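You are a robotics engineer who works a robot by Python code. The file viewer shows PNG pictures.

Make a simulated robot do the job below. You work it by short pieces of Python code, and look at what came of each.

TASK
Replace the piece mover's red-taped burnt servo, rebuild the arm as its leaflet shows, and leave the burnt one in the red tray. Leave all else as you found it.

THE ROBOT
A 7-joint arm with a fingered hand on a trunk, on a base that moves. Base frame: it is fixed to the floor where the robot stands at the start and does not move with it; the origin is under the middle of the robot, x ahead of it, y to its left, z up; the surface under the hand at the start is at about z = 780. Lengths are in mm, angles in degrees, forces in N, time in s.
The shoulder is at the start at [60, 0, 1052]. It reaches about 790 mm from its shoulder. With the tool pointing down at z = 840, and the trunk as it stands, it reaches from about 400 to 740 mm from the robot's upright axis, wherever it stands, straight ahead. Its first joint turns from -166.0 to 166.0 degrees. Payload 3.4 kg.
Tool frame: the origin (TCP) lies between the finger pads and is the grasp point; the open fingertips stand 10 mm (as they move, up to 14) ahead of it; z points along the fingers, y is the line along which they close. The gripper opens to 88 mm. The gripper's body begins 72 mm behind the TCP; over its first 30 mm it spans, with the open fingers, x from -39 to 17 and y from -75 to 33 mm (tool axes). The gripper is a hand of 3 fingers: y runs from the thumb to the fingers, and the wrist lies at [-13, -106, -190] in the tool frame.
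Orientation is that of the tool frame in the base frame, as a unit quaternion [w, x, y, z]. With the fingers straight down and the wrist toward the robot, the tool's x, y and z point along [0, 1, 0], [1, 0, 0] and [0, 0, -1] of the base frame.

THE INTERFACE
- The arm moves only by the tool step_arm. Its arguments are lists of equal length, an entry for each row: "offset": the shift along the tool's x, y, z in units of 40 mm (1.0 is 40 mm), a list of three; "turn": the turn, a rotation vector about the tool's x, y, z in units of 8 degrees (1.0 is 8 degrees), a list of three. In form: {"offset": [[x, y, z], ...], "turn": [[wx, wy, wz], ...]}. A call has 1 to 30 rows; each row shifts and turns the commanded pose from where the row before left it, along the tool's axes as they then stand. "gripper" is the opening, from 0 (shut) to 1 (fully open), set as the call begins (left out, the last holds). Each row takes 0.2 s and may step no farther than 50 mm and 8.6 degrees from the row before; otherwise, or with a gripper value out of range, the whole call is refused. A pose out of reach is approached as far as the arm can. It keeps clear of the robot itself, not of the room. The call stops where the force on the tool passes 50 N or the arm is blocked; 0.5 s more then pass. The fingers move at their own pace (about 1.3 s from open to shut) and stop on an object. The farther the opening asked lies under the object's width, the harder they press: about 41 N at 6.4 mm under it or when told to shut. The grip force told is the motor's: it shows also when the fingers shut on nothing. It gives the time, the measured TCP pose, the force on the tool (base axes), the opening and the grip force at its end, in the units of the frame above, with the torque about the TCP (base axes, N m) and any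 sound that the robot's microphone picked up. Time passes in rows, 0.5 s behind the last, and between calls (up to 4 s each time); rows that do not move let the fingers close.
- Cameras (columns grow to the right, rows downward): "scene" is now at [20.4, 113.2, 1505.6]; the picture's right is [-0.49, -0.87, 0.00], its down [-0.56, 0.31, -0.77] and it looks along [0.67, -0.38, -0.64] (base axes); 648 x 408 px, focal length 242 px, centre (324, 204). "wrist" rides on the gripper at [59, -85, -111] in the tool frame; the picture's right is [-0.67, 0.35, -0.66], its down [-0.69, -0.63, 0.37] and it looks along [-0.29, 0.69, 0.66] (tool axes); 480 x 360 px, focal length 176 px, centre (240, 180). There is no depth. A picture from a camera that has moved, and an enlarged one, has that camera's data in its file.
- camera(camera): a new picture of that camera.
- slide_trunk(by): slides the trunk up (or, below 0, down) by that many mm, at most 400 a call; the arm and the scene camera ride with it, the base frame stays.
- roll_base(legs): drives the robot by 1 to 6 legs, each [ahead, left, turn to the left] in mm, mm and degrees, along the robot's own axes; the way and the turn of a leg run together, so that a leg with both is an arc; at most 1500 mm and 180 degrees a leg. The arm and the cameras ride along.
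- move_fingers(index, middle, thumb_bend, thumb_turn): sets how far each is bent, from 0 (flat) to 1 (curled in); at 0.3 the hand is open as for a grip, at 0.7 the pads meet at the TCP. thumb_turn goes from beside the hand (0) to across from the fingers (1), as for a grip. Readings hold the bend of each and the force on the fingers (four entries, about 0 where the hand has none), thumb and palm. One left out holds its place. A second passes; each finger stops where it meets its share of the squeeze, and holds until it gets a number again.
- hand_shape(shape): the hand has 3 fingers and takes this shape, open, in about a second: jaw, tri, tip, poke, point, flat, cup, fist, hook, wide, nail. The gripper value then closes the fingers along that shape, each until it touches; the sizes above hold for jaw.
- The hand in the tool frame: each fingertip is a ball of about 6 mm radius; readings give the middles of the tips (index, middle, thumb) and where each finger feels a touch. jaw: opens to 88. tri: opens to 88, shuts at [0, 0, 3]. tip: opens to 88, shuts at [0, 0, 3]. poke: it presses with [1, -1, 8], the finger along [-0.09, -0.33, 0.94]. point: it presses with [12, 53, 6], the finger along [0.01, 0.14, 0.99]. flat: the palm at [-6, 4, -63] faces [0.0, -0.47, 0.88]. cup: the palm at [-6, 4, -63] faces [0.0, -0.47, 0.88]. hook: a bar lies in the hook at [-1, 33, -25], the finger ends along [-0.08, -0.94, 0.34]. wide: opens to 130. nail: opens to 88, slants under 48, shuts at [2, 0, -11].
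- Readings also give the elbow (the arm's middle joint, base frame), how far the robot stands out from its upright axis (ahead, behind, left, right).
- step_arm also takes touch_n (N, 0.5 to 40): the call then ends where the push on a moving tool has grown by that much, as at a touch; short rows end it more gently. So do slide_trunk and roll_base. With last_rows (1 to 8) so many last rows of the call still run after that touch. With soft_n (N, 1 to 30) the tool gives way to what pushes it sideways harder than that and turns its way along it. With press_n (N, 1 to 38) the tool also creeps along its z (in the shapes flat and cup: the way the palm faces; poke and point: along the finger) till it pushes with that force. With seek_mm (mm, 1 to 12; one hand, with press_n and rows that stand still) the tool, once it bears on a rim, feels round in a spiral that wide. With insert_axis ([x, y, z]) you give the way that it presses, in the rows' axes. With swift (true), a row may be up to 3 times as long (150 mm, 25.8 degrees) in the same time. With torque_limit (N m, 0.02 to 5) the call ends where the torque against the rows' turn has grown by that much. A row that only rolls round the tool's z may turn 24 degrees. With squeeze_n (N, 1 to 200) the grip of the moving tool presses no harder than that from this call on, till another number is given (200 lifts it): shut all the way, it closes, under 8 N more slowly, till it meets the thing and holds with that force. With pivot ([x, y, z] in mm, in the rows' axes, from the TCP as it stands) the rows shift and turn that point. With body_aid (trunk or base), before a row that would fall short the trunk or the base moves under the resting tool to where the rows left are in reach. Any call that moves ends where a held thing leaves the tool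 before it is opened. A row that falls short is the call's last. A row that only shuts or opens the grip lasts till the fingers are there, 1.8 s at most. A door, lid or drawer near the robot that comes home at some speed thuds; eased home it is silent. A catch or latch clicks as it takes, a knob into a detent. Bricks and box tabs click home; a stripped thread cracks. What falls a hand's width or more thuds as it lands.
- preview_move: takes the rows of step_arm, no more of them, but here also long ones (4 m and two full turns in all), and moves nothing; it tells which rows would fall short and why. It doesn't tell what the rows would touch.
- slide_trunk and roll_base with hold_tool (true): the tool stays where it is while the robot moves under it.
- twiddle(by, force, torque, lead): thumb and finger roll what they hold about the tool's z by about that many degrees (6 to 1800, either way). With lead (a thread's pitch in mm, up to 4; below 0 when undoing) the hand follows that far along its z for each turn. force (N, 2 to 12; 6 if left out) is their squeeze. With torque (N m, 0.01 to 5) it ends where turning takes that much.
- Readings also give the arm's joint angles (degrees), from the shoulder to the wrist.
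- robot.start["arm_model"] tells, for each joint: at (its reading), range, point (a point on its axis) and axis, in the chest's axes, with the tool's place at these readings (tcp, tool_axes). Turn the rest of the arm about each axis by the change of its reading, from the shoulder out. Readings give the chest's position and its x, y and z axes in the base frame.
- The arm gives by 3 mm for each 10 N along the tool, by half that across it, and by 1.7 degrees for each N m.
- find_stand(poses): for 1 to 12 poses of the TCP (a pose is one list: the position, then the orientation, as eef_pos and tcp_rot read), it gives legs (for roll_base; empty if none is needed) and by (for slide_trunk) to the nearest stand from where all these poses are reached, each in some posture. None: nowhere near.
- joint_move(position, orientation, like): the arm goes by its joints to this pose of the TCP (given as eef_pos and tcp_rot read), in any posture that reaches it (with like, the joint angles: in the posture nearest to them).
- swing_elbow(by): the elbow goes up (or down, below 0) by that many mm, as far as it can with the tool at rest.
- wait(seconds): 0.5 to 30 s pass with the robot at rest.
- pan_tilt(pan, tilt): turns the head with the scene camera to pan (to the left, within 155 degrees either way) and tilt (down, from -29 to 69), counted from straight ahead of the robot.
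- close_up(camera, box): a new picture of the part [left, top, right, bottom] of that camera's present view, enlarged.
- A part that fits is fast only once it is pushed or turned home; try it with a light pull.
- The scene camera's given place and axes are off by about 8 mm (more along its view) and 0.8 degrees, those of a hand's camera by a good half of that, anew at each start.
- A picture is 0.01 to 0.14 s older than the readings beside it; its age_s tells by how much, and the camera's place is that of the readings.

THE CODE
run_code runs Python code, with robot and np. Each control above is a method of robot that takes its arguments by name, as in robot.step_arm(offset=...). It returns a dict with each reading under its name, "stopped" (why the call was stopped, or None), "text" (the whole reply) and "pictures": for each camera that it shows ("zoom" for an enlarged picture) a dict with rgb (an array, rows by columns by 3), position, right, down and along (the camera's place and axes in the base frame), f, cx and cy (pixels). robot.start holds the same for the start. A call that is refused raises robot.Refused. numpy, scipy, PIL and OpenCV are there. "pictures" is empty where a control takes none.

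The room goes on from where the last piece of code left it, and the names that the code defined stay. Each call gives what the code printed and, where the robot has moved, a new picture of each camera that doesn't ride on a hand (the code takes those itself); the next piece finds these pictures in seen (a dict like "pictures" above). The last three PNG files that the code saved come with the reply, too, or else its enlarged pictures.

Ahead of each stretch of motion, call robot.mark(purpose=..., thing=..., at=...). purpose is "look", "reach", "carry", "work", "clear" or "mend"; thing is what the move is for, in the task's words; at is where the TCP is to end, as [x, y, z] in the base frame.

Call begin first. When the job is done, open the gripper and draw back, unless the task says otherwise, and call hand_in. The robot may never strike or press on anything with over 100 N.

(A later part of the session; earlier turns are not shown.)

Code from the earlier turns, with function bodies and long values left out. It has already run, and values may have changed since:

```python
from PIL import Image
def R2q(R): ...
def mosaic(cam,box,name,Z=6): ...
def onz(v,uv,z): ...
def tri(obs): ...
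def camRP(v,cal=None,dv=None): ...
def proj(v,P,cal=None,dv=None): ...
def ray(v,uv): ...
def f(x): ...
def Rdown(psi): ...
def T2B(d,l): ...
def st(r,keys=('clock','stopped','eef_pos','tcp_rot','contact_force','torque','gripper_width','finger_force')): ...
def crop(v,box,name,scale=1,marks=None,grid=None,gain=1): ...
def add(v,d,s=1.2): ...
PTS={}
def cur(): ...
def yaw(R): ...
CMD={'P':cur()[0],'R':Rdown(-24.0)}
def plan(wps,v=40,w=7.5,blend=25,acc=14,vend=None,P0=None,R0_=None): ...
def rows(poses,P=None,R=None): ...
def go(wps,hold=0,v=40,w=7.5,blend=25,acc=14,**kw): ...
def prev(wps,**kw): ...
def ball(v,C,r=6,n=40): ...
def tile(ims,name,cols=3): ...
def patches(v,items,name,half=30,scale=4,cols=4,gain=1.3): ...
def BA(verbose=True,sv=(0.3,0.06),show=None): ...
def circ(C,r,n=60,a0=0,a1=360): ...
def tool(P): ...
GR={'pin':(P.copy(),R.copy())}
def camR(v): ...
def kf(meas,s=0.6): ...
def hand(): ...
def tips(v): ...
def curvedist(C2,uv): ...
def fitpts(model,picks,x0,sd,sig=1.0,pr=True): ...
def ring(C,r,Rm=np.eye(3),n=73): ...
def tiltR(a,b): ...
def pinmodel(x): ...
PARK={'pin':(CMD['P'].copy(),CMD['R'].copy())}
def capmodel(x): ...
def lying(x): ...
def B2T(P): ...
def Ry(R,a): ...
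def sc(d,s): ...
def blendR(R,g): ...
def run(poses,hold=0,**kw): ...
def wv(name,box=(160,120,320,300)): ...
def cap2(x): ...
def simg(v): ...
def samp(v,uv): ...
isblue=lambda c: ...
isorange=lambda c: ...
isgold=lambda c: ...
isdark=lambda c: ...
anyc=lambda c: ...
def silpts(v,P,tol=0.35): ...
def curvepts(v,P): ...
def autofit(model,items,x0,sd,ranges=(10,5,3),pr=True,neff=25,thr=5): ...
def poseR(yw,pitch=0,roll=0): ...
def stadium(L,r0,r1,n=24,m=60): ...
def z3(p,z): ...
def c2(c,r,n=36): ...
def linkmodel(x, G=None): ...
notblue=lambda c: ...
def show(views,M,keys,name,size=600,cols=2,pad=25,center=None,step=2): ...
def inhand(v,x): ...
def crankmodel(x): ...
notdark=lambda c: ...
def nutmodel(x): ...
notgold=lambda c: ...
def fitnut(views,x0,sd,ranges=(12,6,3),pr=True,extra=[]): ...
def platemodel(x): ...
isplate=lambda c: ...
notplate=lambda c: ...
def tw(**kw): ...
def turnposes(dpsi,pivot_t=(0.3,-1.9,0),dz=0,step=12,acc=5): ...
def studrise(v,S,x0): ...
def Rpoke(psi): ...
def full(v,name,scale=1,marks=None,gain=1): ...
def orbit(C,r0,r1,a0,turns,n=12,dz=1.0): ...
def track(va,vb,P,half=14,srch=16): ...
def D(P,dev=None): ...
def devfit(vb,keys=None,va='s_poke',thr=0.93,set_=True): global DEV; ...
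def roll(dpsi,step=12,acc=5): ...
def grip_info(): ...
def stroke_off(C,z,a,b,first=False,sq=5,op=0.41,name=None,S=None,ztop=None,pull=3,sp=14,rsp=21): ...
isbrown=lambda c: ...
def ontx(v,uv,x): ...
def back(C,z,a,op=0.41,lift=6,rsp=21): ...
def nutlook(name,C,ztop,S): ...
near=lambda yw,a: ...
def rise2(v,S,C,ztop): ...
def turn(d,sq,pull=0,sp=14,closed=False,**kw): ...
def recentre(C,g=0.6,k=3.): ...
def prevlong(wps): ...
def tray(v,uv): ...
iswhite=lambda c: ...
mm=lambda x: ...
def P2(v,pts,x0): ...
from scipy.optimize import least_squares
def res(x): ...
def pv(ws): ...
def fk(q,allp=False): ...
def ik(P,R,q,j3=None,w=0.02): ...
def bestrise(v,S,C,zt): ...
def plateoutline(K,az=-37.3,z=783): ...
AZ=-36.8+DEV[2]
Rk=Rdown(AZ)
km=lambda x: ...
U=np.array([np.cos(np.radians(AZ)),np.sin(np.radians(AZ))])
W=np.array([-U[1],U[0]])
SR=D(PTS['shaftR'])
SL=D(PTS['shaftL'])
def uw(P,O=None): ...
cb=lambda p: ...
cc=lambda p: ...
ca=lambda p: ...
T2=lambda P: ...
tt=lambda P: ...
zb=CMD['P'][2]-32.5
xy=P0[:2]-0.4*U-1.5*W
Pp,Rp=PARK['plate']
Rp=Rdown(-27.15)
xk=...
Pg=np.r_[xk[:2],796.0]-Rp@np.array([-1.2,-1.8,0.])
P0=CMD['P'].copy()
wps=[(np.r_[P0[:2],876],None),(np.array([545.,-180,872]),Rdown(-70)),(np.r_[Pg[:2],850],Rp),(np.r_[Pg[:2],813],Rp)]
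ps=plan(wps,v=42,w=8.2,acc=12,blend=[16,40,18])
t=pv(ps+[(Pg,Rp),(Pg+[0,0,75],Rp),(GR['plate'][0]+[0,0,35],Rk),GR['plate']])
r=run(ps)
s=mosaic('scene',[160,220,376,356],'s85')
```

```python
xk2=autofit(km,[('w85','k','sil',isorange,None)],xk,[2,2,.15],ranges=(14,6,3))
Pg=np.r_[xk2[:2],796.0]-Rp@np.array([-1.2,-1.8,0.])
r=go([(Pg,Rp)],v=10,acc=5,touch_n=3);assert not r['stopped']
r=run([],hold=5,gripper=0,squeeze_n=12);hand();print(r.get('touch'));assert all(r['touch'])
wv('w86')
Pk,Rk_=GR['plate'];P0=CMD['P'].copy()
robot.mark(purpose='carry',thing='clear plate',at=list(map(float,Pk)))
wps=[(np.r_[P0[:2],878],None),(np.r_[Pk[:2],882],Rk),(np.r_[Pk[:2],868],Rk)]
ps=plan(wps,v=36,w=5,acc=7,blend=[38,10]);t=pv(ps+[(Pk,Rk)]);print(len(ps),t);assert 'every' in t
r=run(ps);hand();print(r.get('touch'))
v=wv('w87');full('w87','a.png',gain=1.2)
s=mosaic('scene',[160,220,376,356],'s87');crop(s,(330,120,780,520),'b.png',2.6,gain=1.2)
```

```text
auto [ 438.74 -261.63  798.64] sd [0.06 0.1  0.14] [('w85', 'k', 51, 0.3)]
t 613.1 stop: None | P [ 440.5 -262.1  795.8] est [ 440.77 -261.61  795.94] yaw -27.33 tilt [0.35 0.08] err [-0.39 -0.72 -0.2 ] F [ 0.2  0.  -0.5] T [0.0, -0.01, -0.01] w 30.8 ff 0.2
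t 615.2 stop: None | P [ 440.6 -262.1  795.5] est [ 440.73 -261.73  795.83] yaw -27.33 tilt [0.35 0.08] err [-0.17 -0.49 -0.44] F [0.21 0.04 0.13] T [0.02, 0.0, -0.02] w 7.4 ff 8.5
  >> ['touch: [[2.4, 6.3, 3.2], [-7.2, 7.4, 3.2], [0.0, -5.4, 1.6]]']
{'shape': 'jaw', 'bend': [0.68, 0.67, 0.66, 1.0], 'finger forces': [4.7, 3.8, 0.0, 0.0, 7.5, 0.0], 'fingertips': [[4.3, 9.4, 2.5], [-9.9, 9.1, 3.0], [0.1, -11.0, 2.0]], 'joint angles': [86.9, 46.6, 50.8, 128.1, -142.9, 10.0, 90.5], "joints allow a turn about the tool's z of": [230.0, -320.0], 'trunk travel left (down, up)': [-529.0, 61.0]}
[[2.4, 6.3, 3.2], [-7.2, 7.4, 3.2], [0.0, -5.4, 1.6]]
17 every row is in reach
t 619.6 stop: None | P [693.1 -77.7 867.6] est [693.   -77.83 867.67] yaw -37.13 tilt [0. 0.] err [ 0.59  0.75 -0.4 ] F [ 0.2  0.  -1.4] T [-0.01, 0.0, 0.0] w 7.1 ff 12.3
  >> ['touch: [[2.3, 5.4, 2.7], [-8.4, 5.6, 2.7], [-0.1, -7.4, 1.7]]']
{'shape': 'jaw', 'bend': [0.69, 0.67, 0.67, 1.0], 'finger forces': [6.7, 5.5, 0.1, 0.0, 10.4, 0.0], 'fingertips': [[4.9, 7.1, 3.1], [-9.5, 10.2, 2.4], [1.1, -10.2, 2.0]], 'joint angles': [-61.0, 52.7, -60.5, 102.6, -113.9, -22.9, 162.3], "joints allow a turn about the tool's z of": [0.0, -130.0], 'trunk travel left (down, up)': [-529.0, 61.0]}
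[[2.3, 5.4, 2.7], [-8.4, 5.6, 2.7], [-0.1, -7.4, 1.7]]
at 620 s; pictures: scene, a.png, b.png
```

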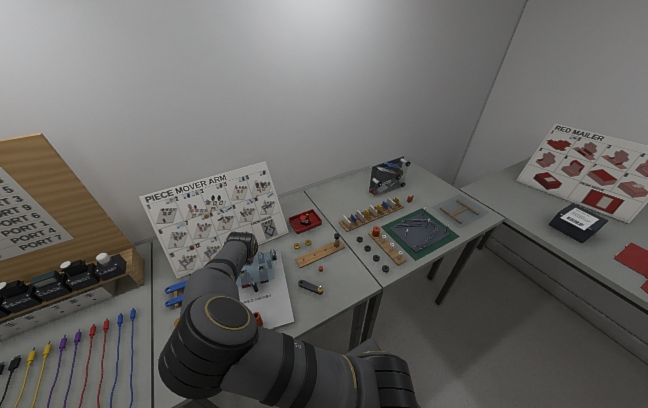

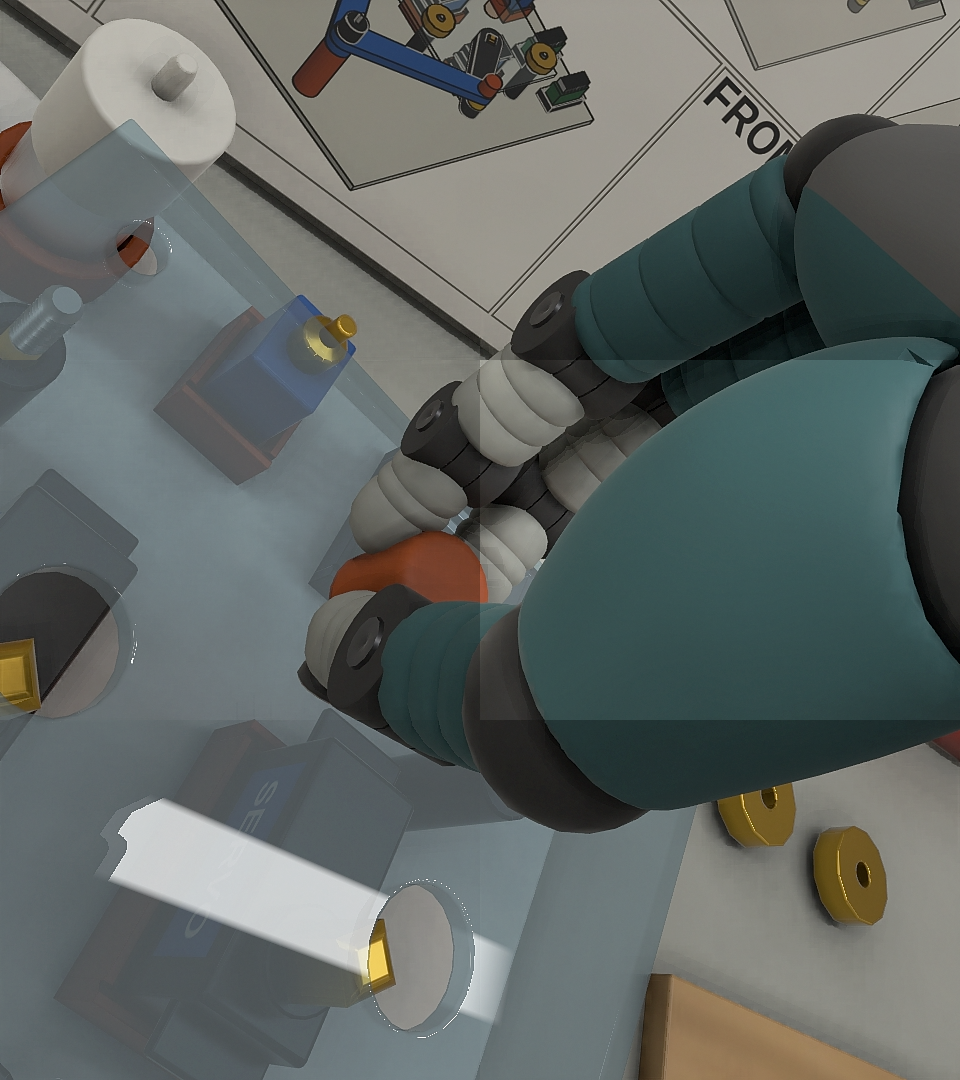

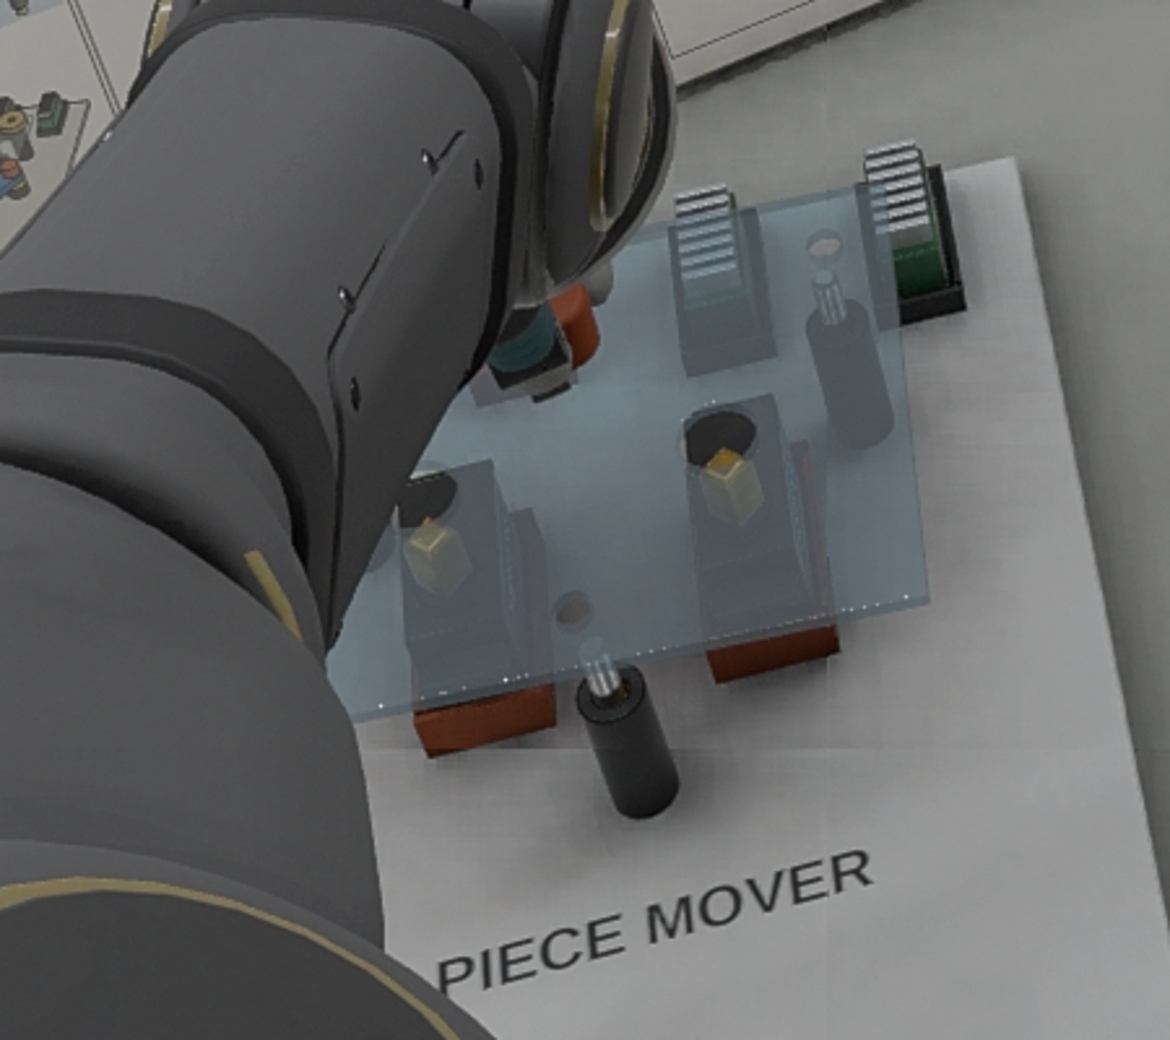

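```python
K0=np.array([692.76,-76.5]);U0=np.array([np.cos(np.radians(-36.8)),np.sin(np.radians(-36.8))]);W0=np.array([-U0[1],U0[0]])
HL={k:np.array([(PTS[k][:2]-K0)@U0,(PTS[k][:2]-K0)@W0]) for k in ('studL','studR','studF','shaftL','shaftR')};print(HL)
HP=dict(studL=[13.9,55.05],studR=[13.9,-55.05],studF=[-64.0,0],shaftL=[-30.0,30],shaftR=[-30.0,-30])
def pm2(x):
    M=platemodel(x[:6]);Rm=tiltR(x[4],x[5])@poseR(x[3])
    for k,c in HP.items():
        rr=4.2 if 'stud' in k else 8.6
        M[k]=x[:3]+z3(c2(c,rr,32),0)@Rm.T;M[k+'b']=x[:3]+z3(c2(c,rr,32),-2.9)@Rm.T;M[k+'c']=x[:3]+np.r_[c,0]@Rm.T
    return M
x0=np.r_[(CMD['P']+CMD['R']@[-2,-1,0])[:2],CMD['P'][2]-13,AZ,0,0]
def showplate(x,wvn,svn):
    M=pm2(x);mk=lambda v:[proj(v,M['top'])]+[proj(v,M[k]) for k in HP]+[(proj(v,M[k+'b']),(255,0,0)) for k in HP]
    ims=[crop(wvn,b,None,3,marks=mk(wvn),grid=20,gain=1.3) for b in [(40,100,240,300),(0,540,200,740),(320,860,520,1060)]]
    ims2=[crop(svn,b,None,6,marks=mk(svn),grid=20,gain=1.3) for b in [(590,170,690,270),(600,270,700,370),(490,310,590,410)]]
    Image.fromarray(np.vstack([np.hstack(ims),np.hstack(ims2)])).save('a.png')
showplate(x0,'w87','s87');print(x0)
```

```text
{'studL': array([13.91, 55.13]), 'studR': array([ 14.16, -54.94]), 'studF': array([-63.92,  -0.06]), 'shaftL': array([-30.2 ,  30.02]), 'shaftR': array([-29.55, -29.91])}
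[691.05 -79.4  854.88 -37.29   0.     0.  ]
at 620 s; pictures: a.png
```

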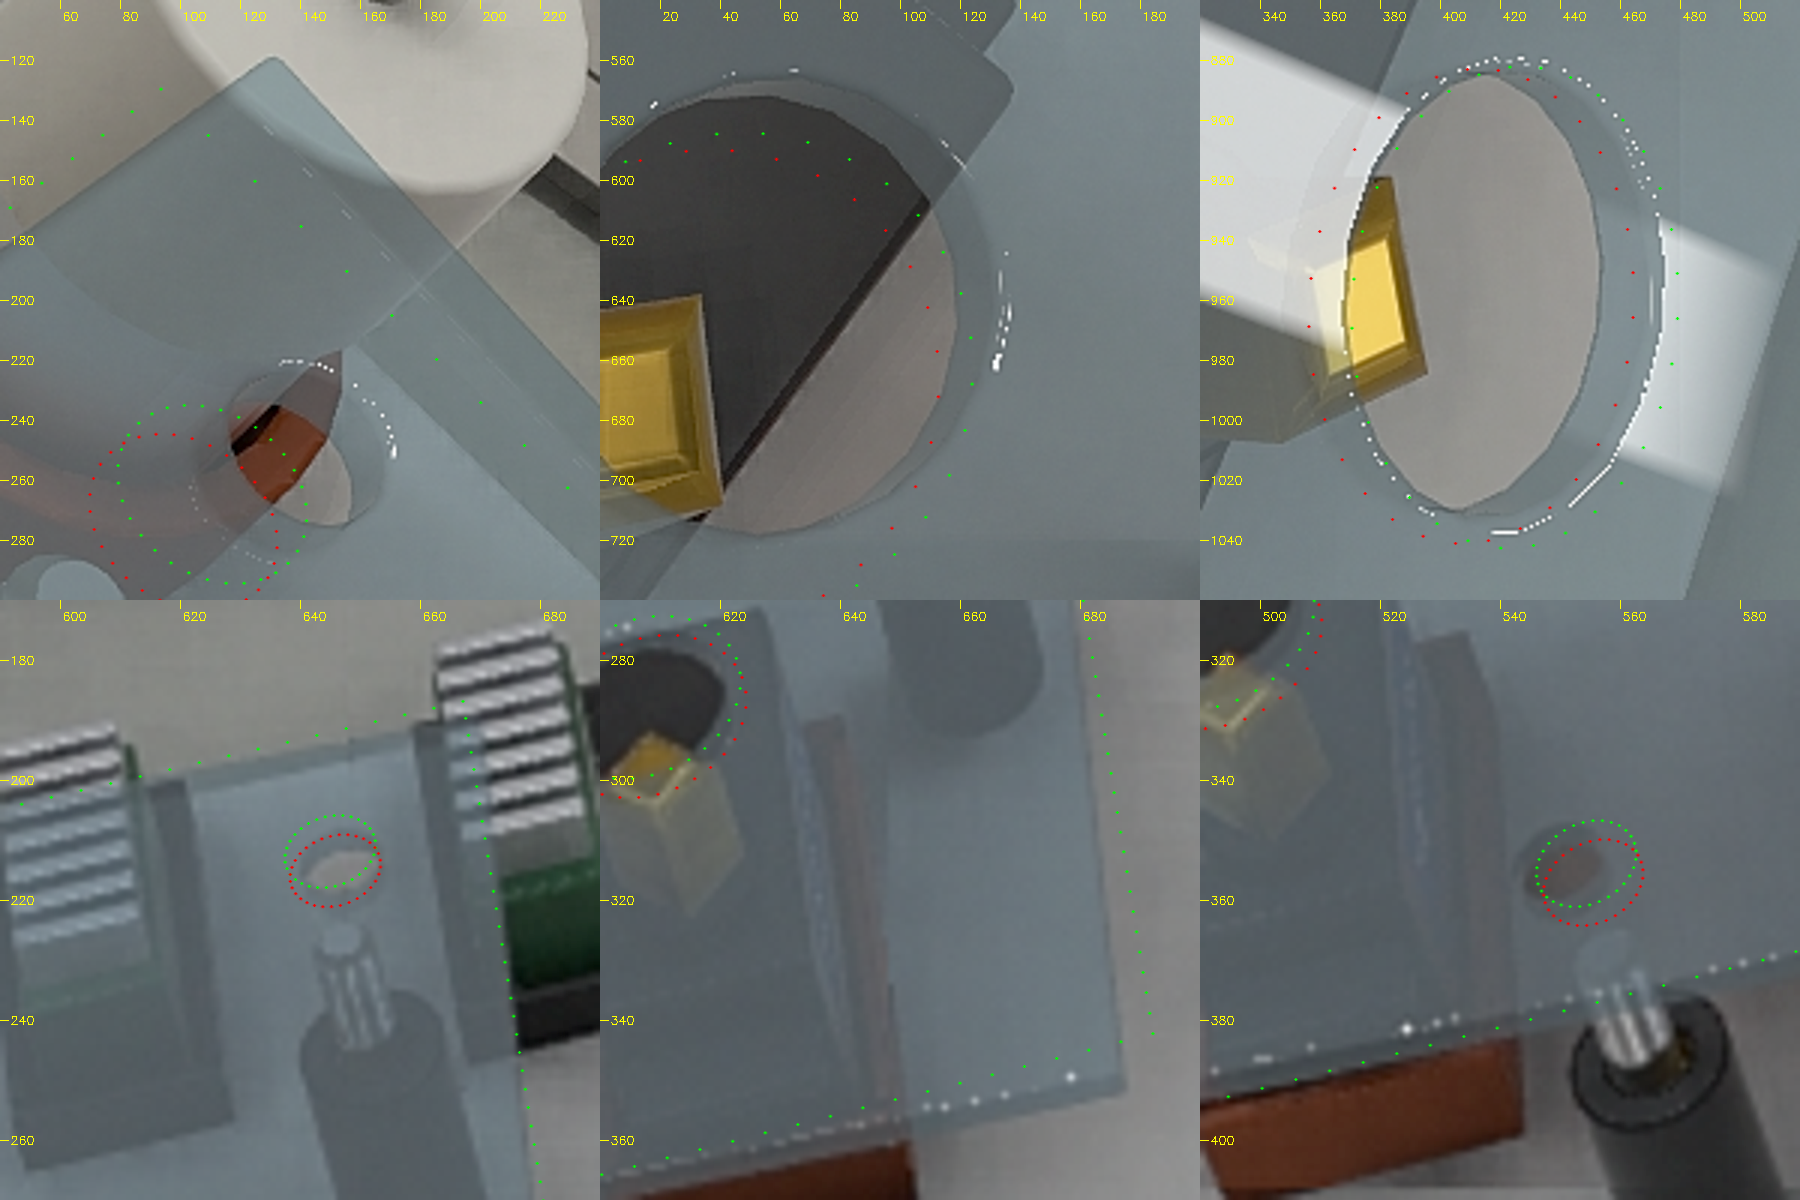

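```python
def ppt(x,p): return x[:3]+tiltR(x[4],x[5])@poseR(x[3])@np.array(p,float)
obs=[('w87',(28.08,69.18,0),(131.7,117.5)),('w87',(13.9,55.05,-1.45),(136.5,254.5)),('w87',(-30,-30,0),(421.5,958.5)),
     ('s87',(13.9,-55.05,-1.45),(645.8,214.8)),('s87',(-77.96,-69.18,0),(687.3,348.7)),('s87',(-64,0,-1.45),(551.2,355)),('s87',(28.08,-69.18,0),(669.5,191))]
# per-view bias from the stud tips
a=crop('w87',(20,260,120,360),None,6,marks=[proj('w87',D(PTS['studL']))],grid=10);b=crop('s87',(625,205,675,255),None,12,marks=[proj('s87',D(PTS['studR']))],grid=10);c=crop('s87',(535,345,585,395),None,12,marks=[proj('s87',D(PTS['studF']))],grid=10)
Image.fromarray(np.hstack([a,b,c])).save('b.png')
bw=onz('w87',np.array([65.,299]),842)-D(PTS['studL']);bs=(onz('s87',np.array([646.7,226.5]),842)-D(PTS['studR'])+onz('s87',np.array([559.5,368.5]),842)-D(PTS['studF']))/2;print(bw,bs)
def res(x):
    o=[(proj(v,ppt(x,p)+(bw if v[0]=='w' else bs))-uv)/(1.5 if v[0]=='w' else .5) for v,p,uv in obs]
    return np.r_[np.concatenate(o),(x[2]-x0[2])/1.0,x[4]/3,x[5]/3]
s_=least_squares(res,x0);xp=s_.x;print(xp,np.round(s_.fun,1))
for k in ('studL','studR','studF'): print(k,ppt(xp,np.r_[HP[k],-1.45])-D(PTS[k]))
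showplate(xp+np.r_[bw,0,0,0],'w87','s87')
```

```text
[ 0.14 -0.51  0.01] [-0.32 -0.57  0.01]
[691.47 -79.75 855.85 -39.8    0.62  -1.14] [-1.9 -1.6 -1.  -1.1 -0.3 -0.2  4.3  1.5  0.5 -0.  -1.6 -0.1  2.9 -2.7  1.   0.2 -0.4]
studL [ 1.51 -3.62 13.67]
studR [-2.47 -0.48 11.34]
studF [ 1.8   0.72 11.9 ]
at 620 s; pictures: b.png, a.png
```

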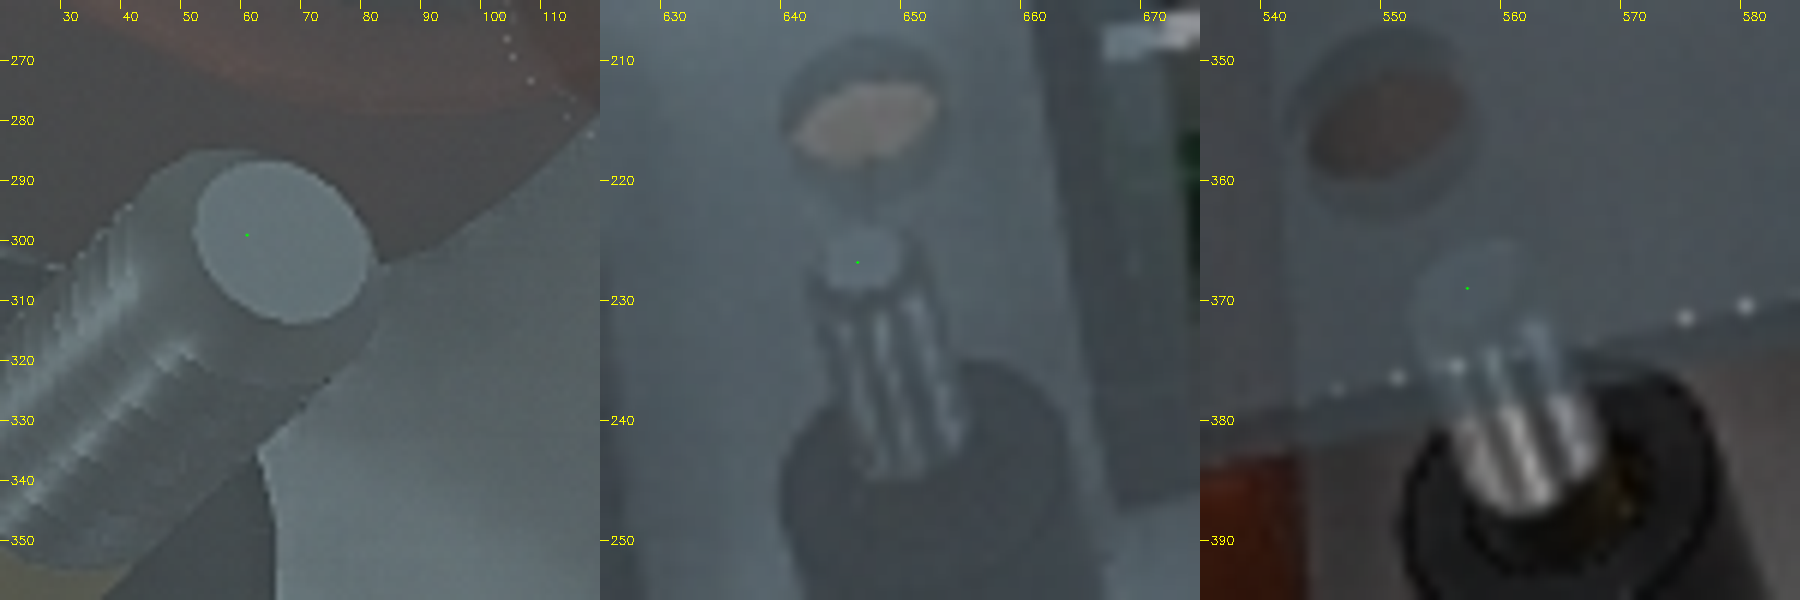

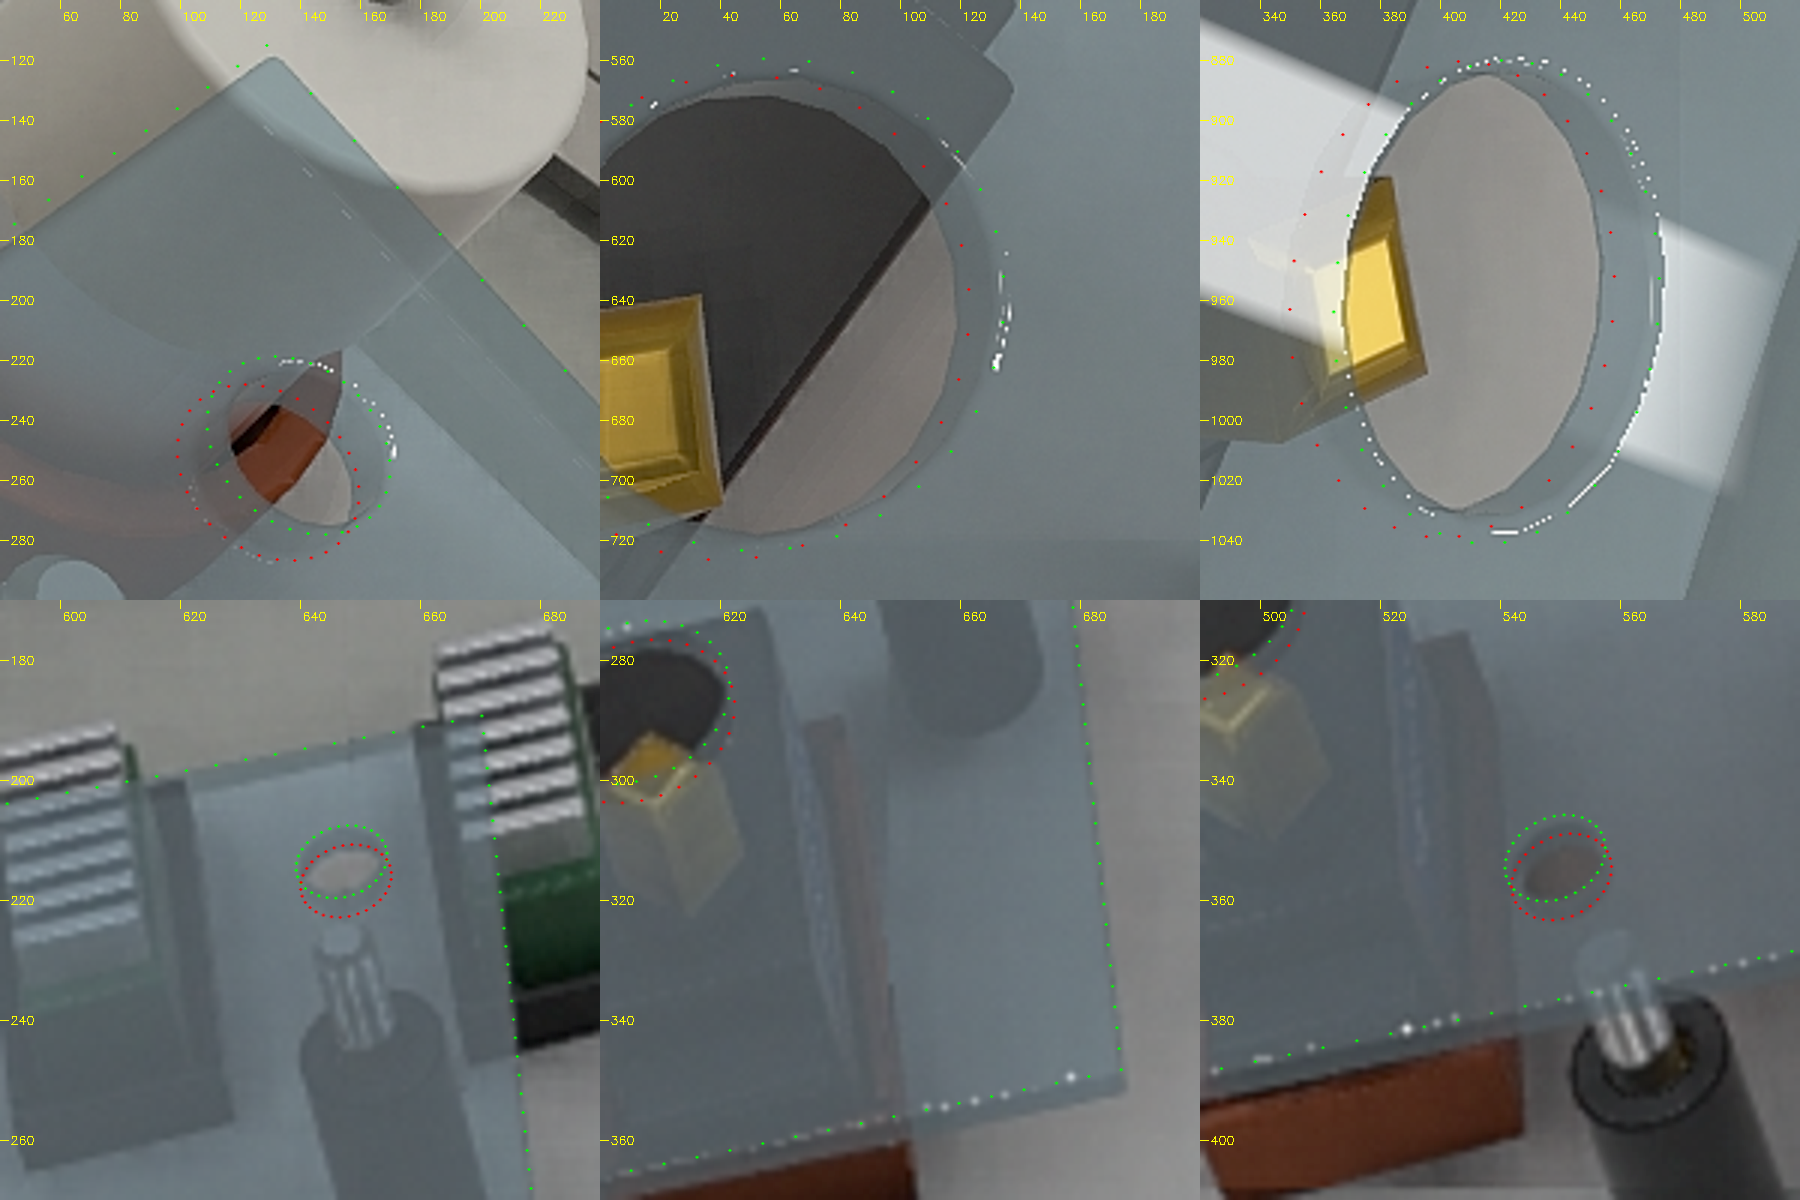

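```python
obs=[('w87',(28.08,69.18,0),(131.7,117.5)),('w87',(13.9,55.05,-1.45),(136.5,254.5)),('w87',(-30,-30,0),(421.5,958.5)),
     ('s87',(13.9,-55.05,-1.45),(647,215)),('s87',(-77.96,-69.18,0),(687.3,348.7)),('s87',(-64,0,-1.45),(550.5,355.3)),('s87',(28.08,-69.18,0),(670.3,190))]
bw=onz('w87',np.array([67.5,300.2]),842)-D(PTS['studL']);bs=(onz('s87',np.array([647,226.4]),842)-D(PTS['studR'])+onz('s87',np.array([557.5,368.6]),842)-D(PTS['studF']))/2;print(bw,bs)
s_=least_squares(res,x0);xp=s_.x;print(xp,np.round(s_.fun,1))
def retarget(Pobj,Robj,Pdes,Rdes):
    """tool pose that brings the held object from (Pobj,Robj) to (Pdes,Rdes)"""
    dR=Rdes@Robj.T;return Pdes+dR@(CMD['P']-Pobj),dR@CMD['R']
KD=D(np.r_[K0,0])[:2]
Pn,Rn=retarget(xp[:3],tiltR(xp[4],xp[5])@poseR(xp[3]),np.r_[KD,849.0],poseR(AZ));print(Pn,yaw(Rn),np.degrees(Rn[:2,2]))
t=pv([(Pn,Rn),(Pn-[0,0,22],Rn)]);print(t);assert 'every' in t
r=go([(Pn,Rn)],v=4,w=1.5,acc=3,touch_n=3)
wv('w88');mosaic('scene',[160,220,376,356],'s88')
x0=np.r_[KD,849.0,AZ,0,0];showplate(x0,'w88','s88')
```

```text
[ 0.04 -0.86  0.01] [ 0.04 -0.31  0.01]
[691.5  -79.87 855.54 -39.66   0.54  -1.38] [-0.6 -0.2  0.4  0.4  0.5 -0.5  0.6  1.1  0.2  0.5 -0.5 -0.  -0.2 -0.8  0.7  0.2 -0.5]
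[693.23 -76.51 861.29] -34.85608927629552 [-1.35 -0.59]
every row is in reach
t 620.7 stop: None | P [692.9 -76.3 860.7] est [693.12 -76.44 861.1 ] yaw -35.24 tilt [-1.63 -0.59] err [-0.33  0.21 -0.59] F [-0.1 -0.3 -1.7] T [-0.02, 0.0, 0.0] w 7.1 ff 11.7
  >> ['touch: [[2.5, 5.1, 3.1], [-8.4, 5.9, 3.5], [-0.2, -7.0, 1.9]]']
at 621 s; pictures: scene, a.png
```

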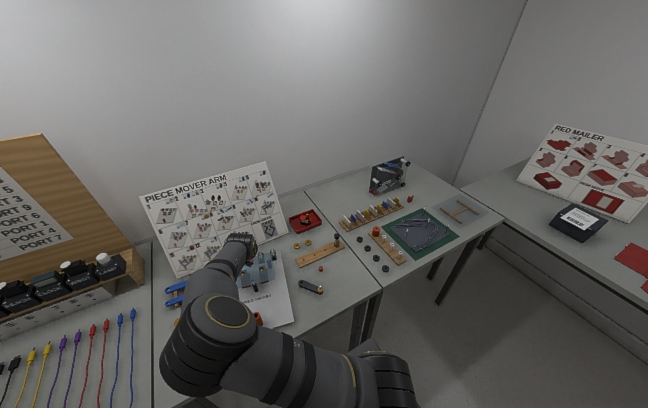

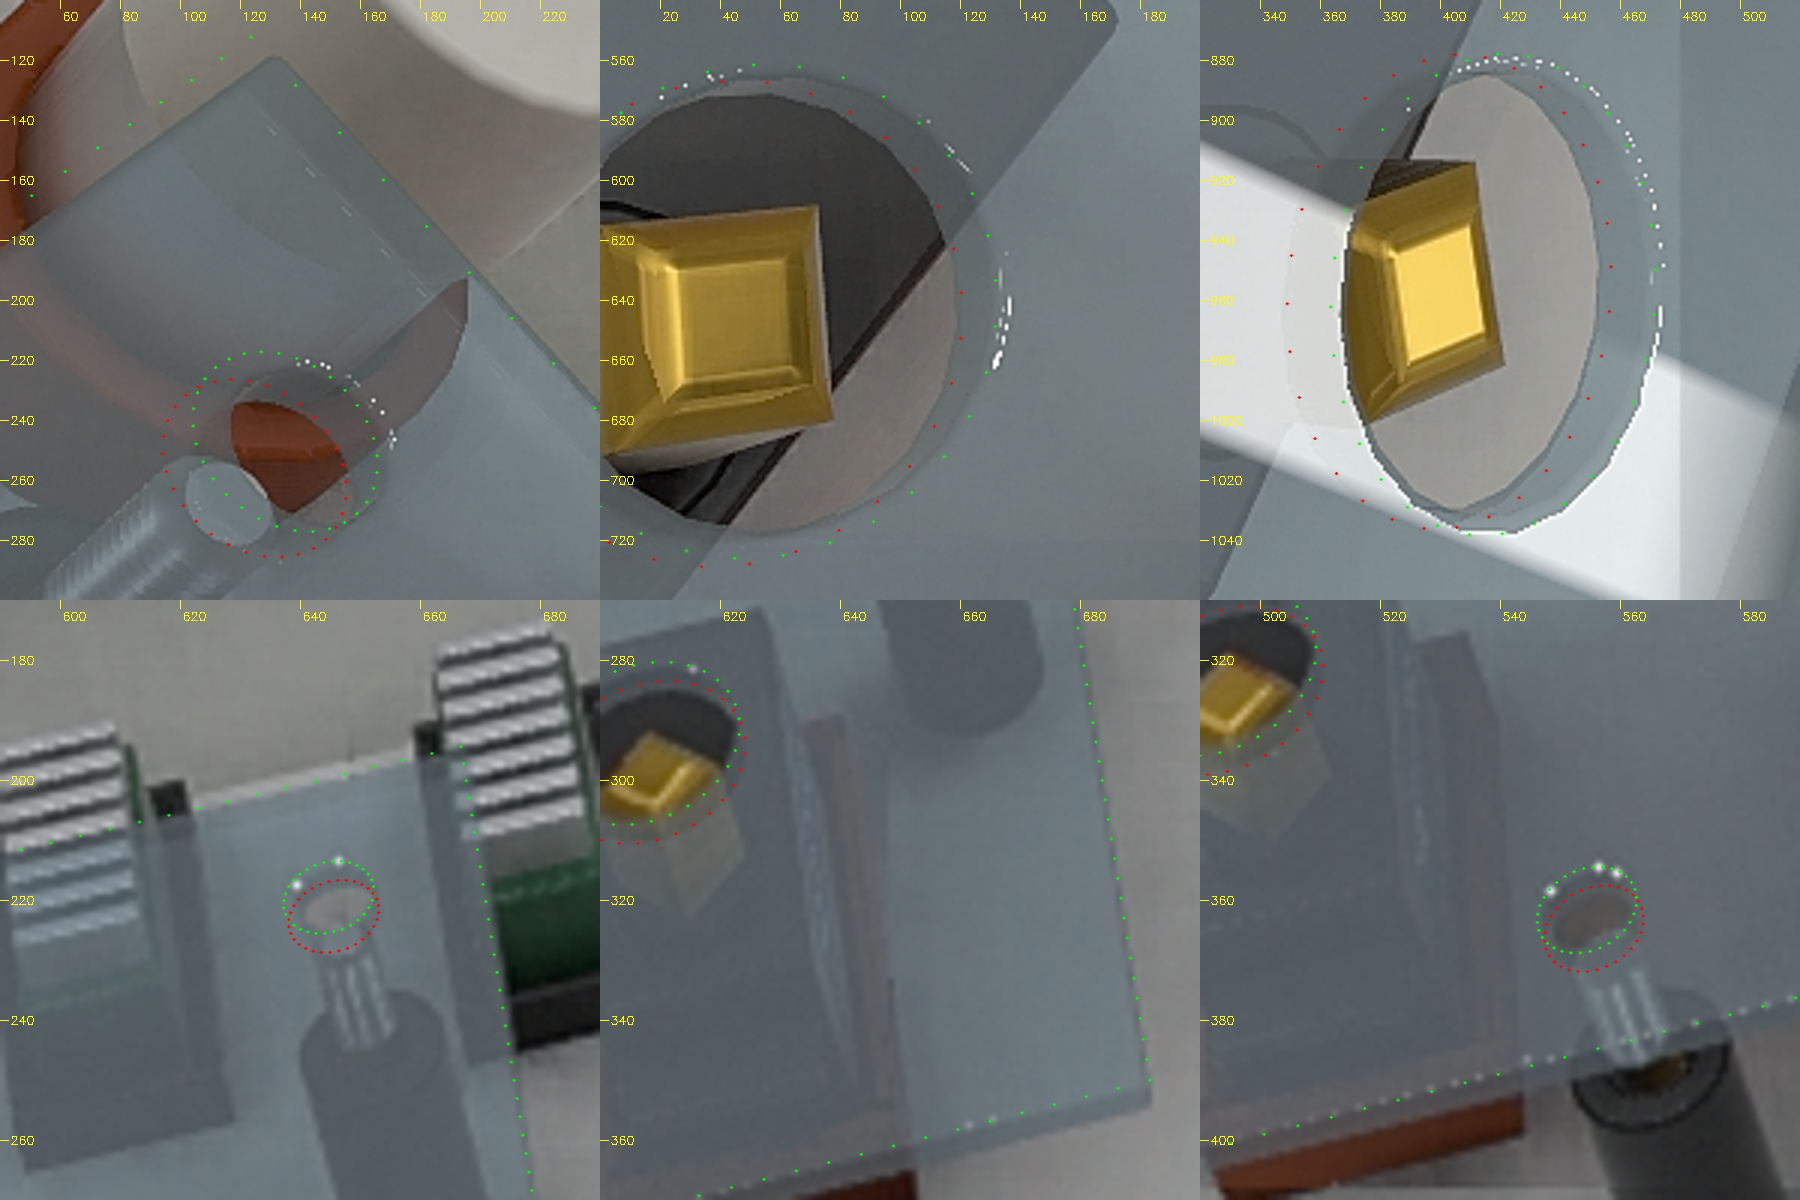

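```python
P0=CMD['P'].copy()
r=run([(P0-[0,0,q],CMD['R']) for q in (2,4,6,8,11,14,17,19,20.5,22)],touch_n=4);print(r.get('touch'),r['text'].count('sound'))
wv('w89');s=mosaic('scene',[160,220,376,356],'s89')
x0=np.r_[KD,828.4,AZ,0,0];M=pm2(x0)
full('w89','a.png',gain=1.2,marks=[proj('w89',M['top'])]);crop(s,(330,120,780,520),'b.png',2.6,gain=1.2,marks=[proj('s89',M['top'])])
```

```text
t 623.4 stop: stopped in row 10: the force on the tool changed by as much as was asked; the commanded pose now lies on the row's line, as far along as the tool got | P [693.5 -76.3 841.7] est [692.95 -76.43 841.7 ] yaw -35.09 tilt [-1.63 -0.59] err [0.55 0.13 2.72] F [1.3 0.8 0.1] T [0.02, 0.02, 0.01] w 7.2 ff 12.0
  >> ['touch: [[3.0, 6.4, 3.0], [-6.8, 6.3, 2.1], [0.5, -5.9, 1.9]]']
[[3.0, 6.4, 3.0], [-6.8, 6.3, 2.1], [0.5, -5.9, 1.9]] 0
at 623 s; pictures: scene, a.png, b.png
```

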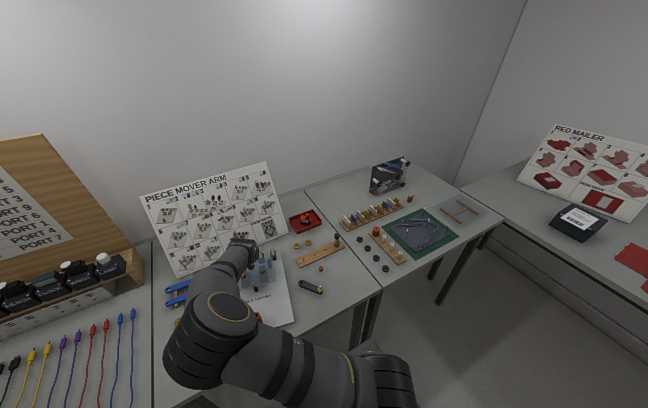

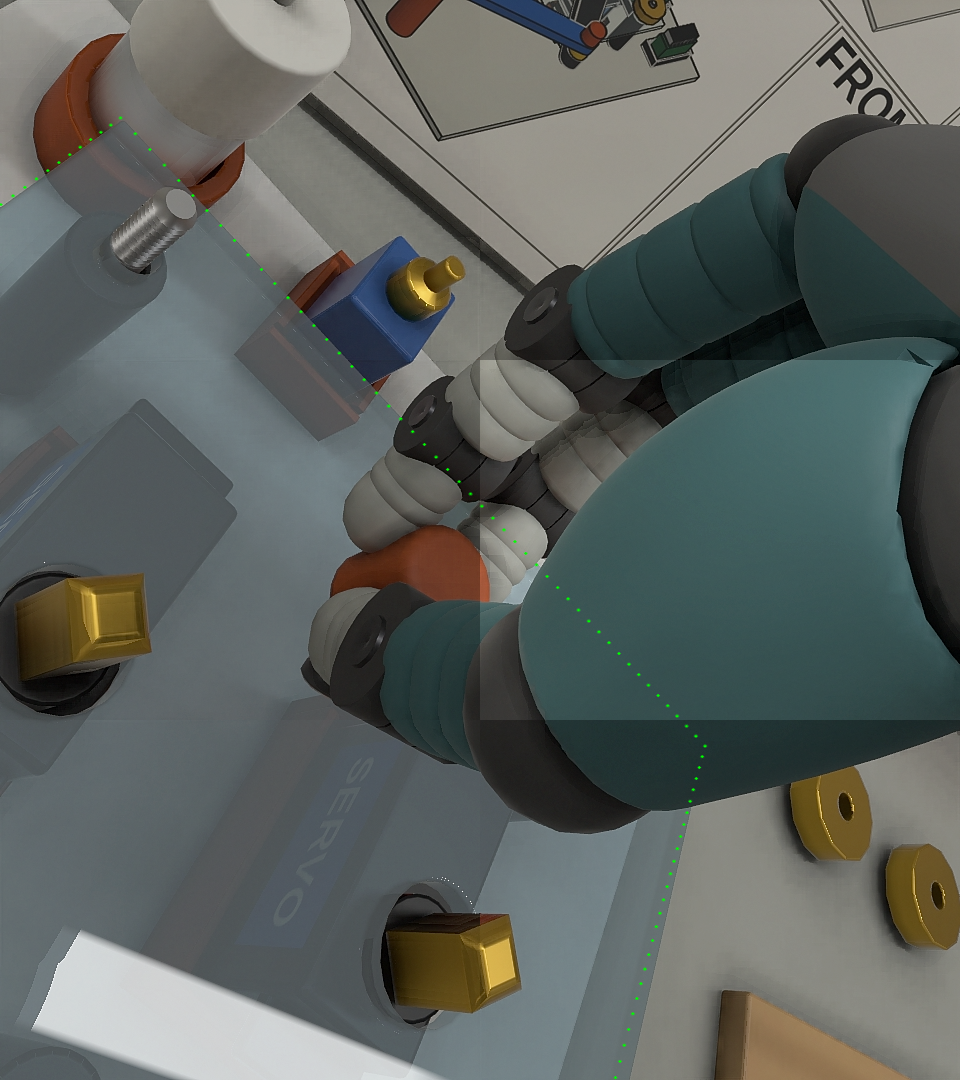

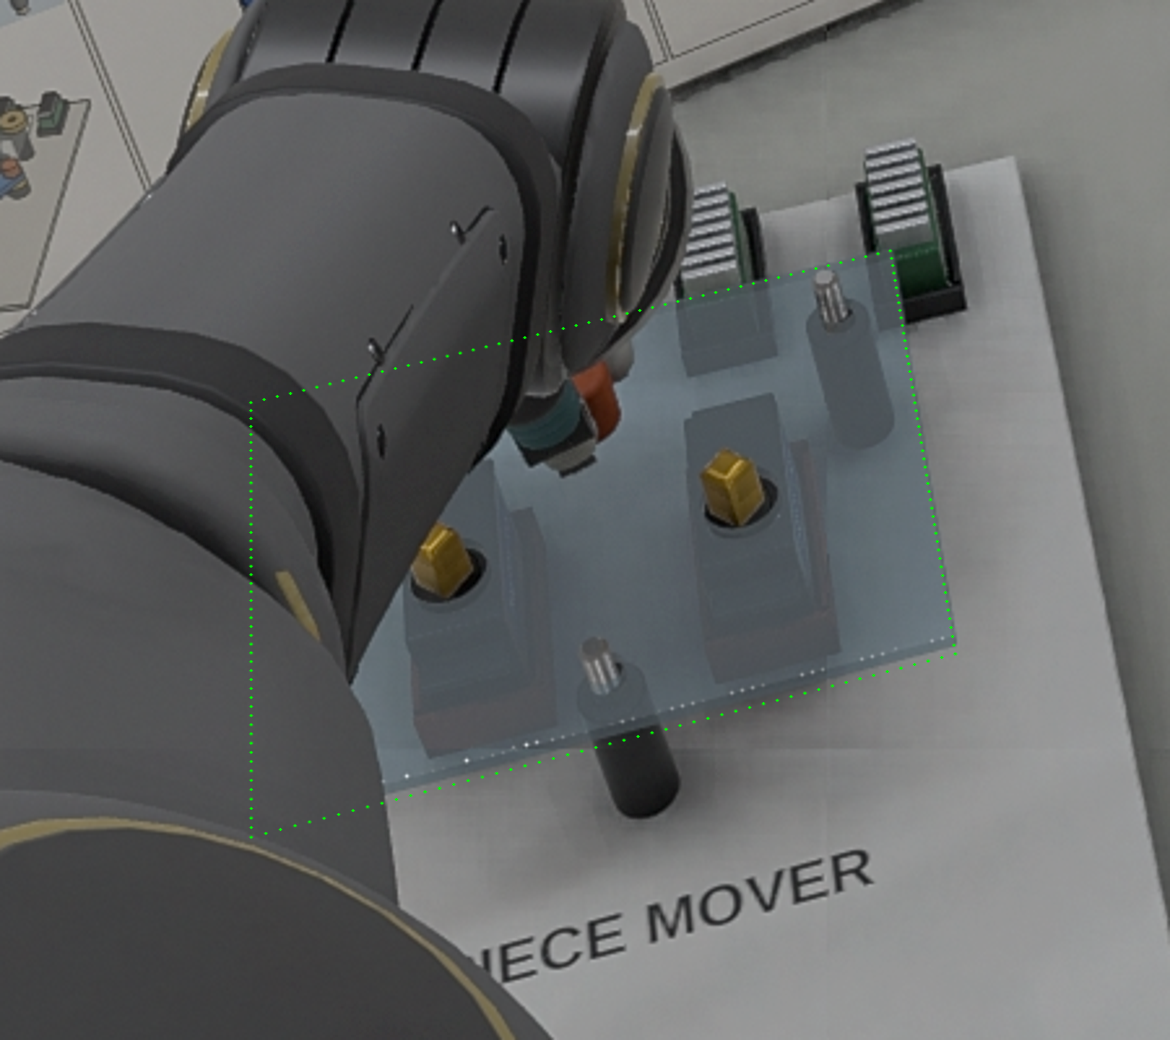

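```python
r=run([],hold=2,gripper=0.30);print(r['text'].count('sound'))
wv('w90');s=mosaic('scene',[160,220,376,356],'s90')
full('w90','a.png',gain=1.2,marks=[proj('w90',M['top'])]);crop(s,(450,190,730,450),'b.png',4,gain=1.3,marks=[proj('s90',M['top'])])
```

```text
t 625.5 stop: None | P [690.4 -76.2 843.3] est [692.38 -76.22 842.05] yaw -35.09 tilt [-1.68 -0.49] err [-2.5   0.03  1.57] F [ 0.31 -0.07  1.16] T [0.03, 0.04, -0.02] w 27.5 ff 0.0
  >> ['touch: [-, -, [3.0, -25.9, 10.0]]']
0
at 625 s; pictures: scene, a.png, b.png
```

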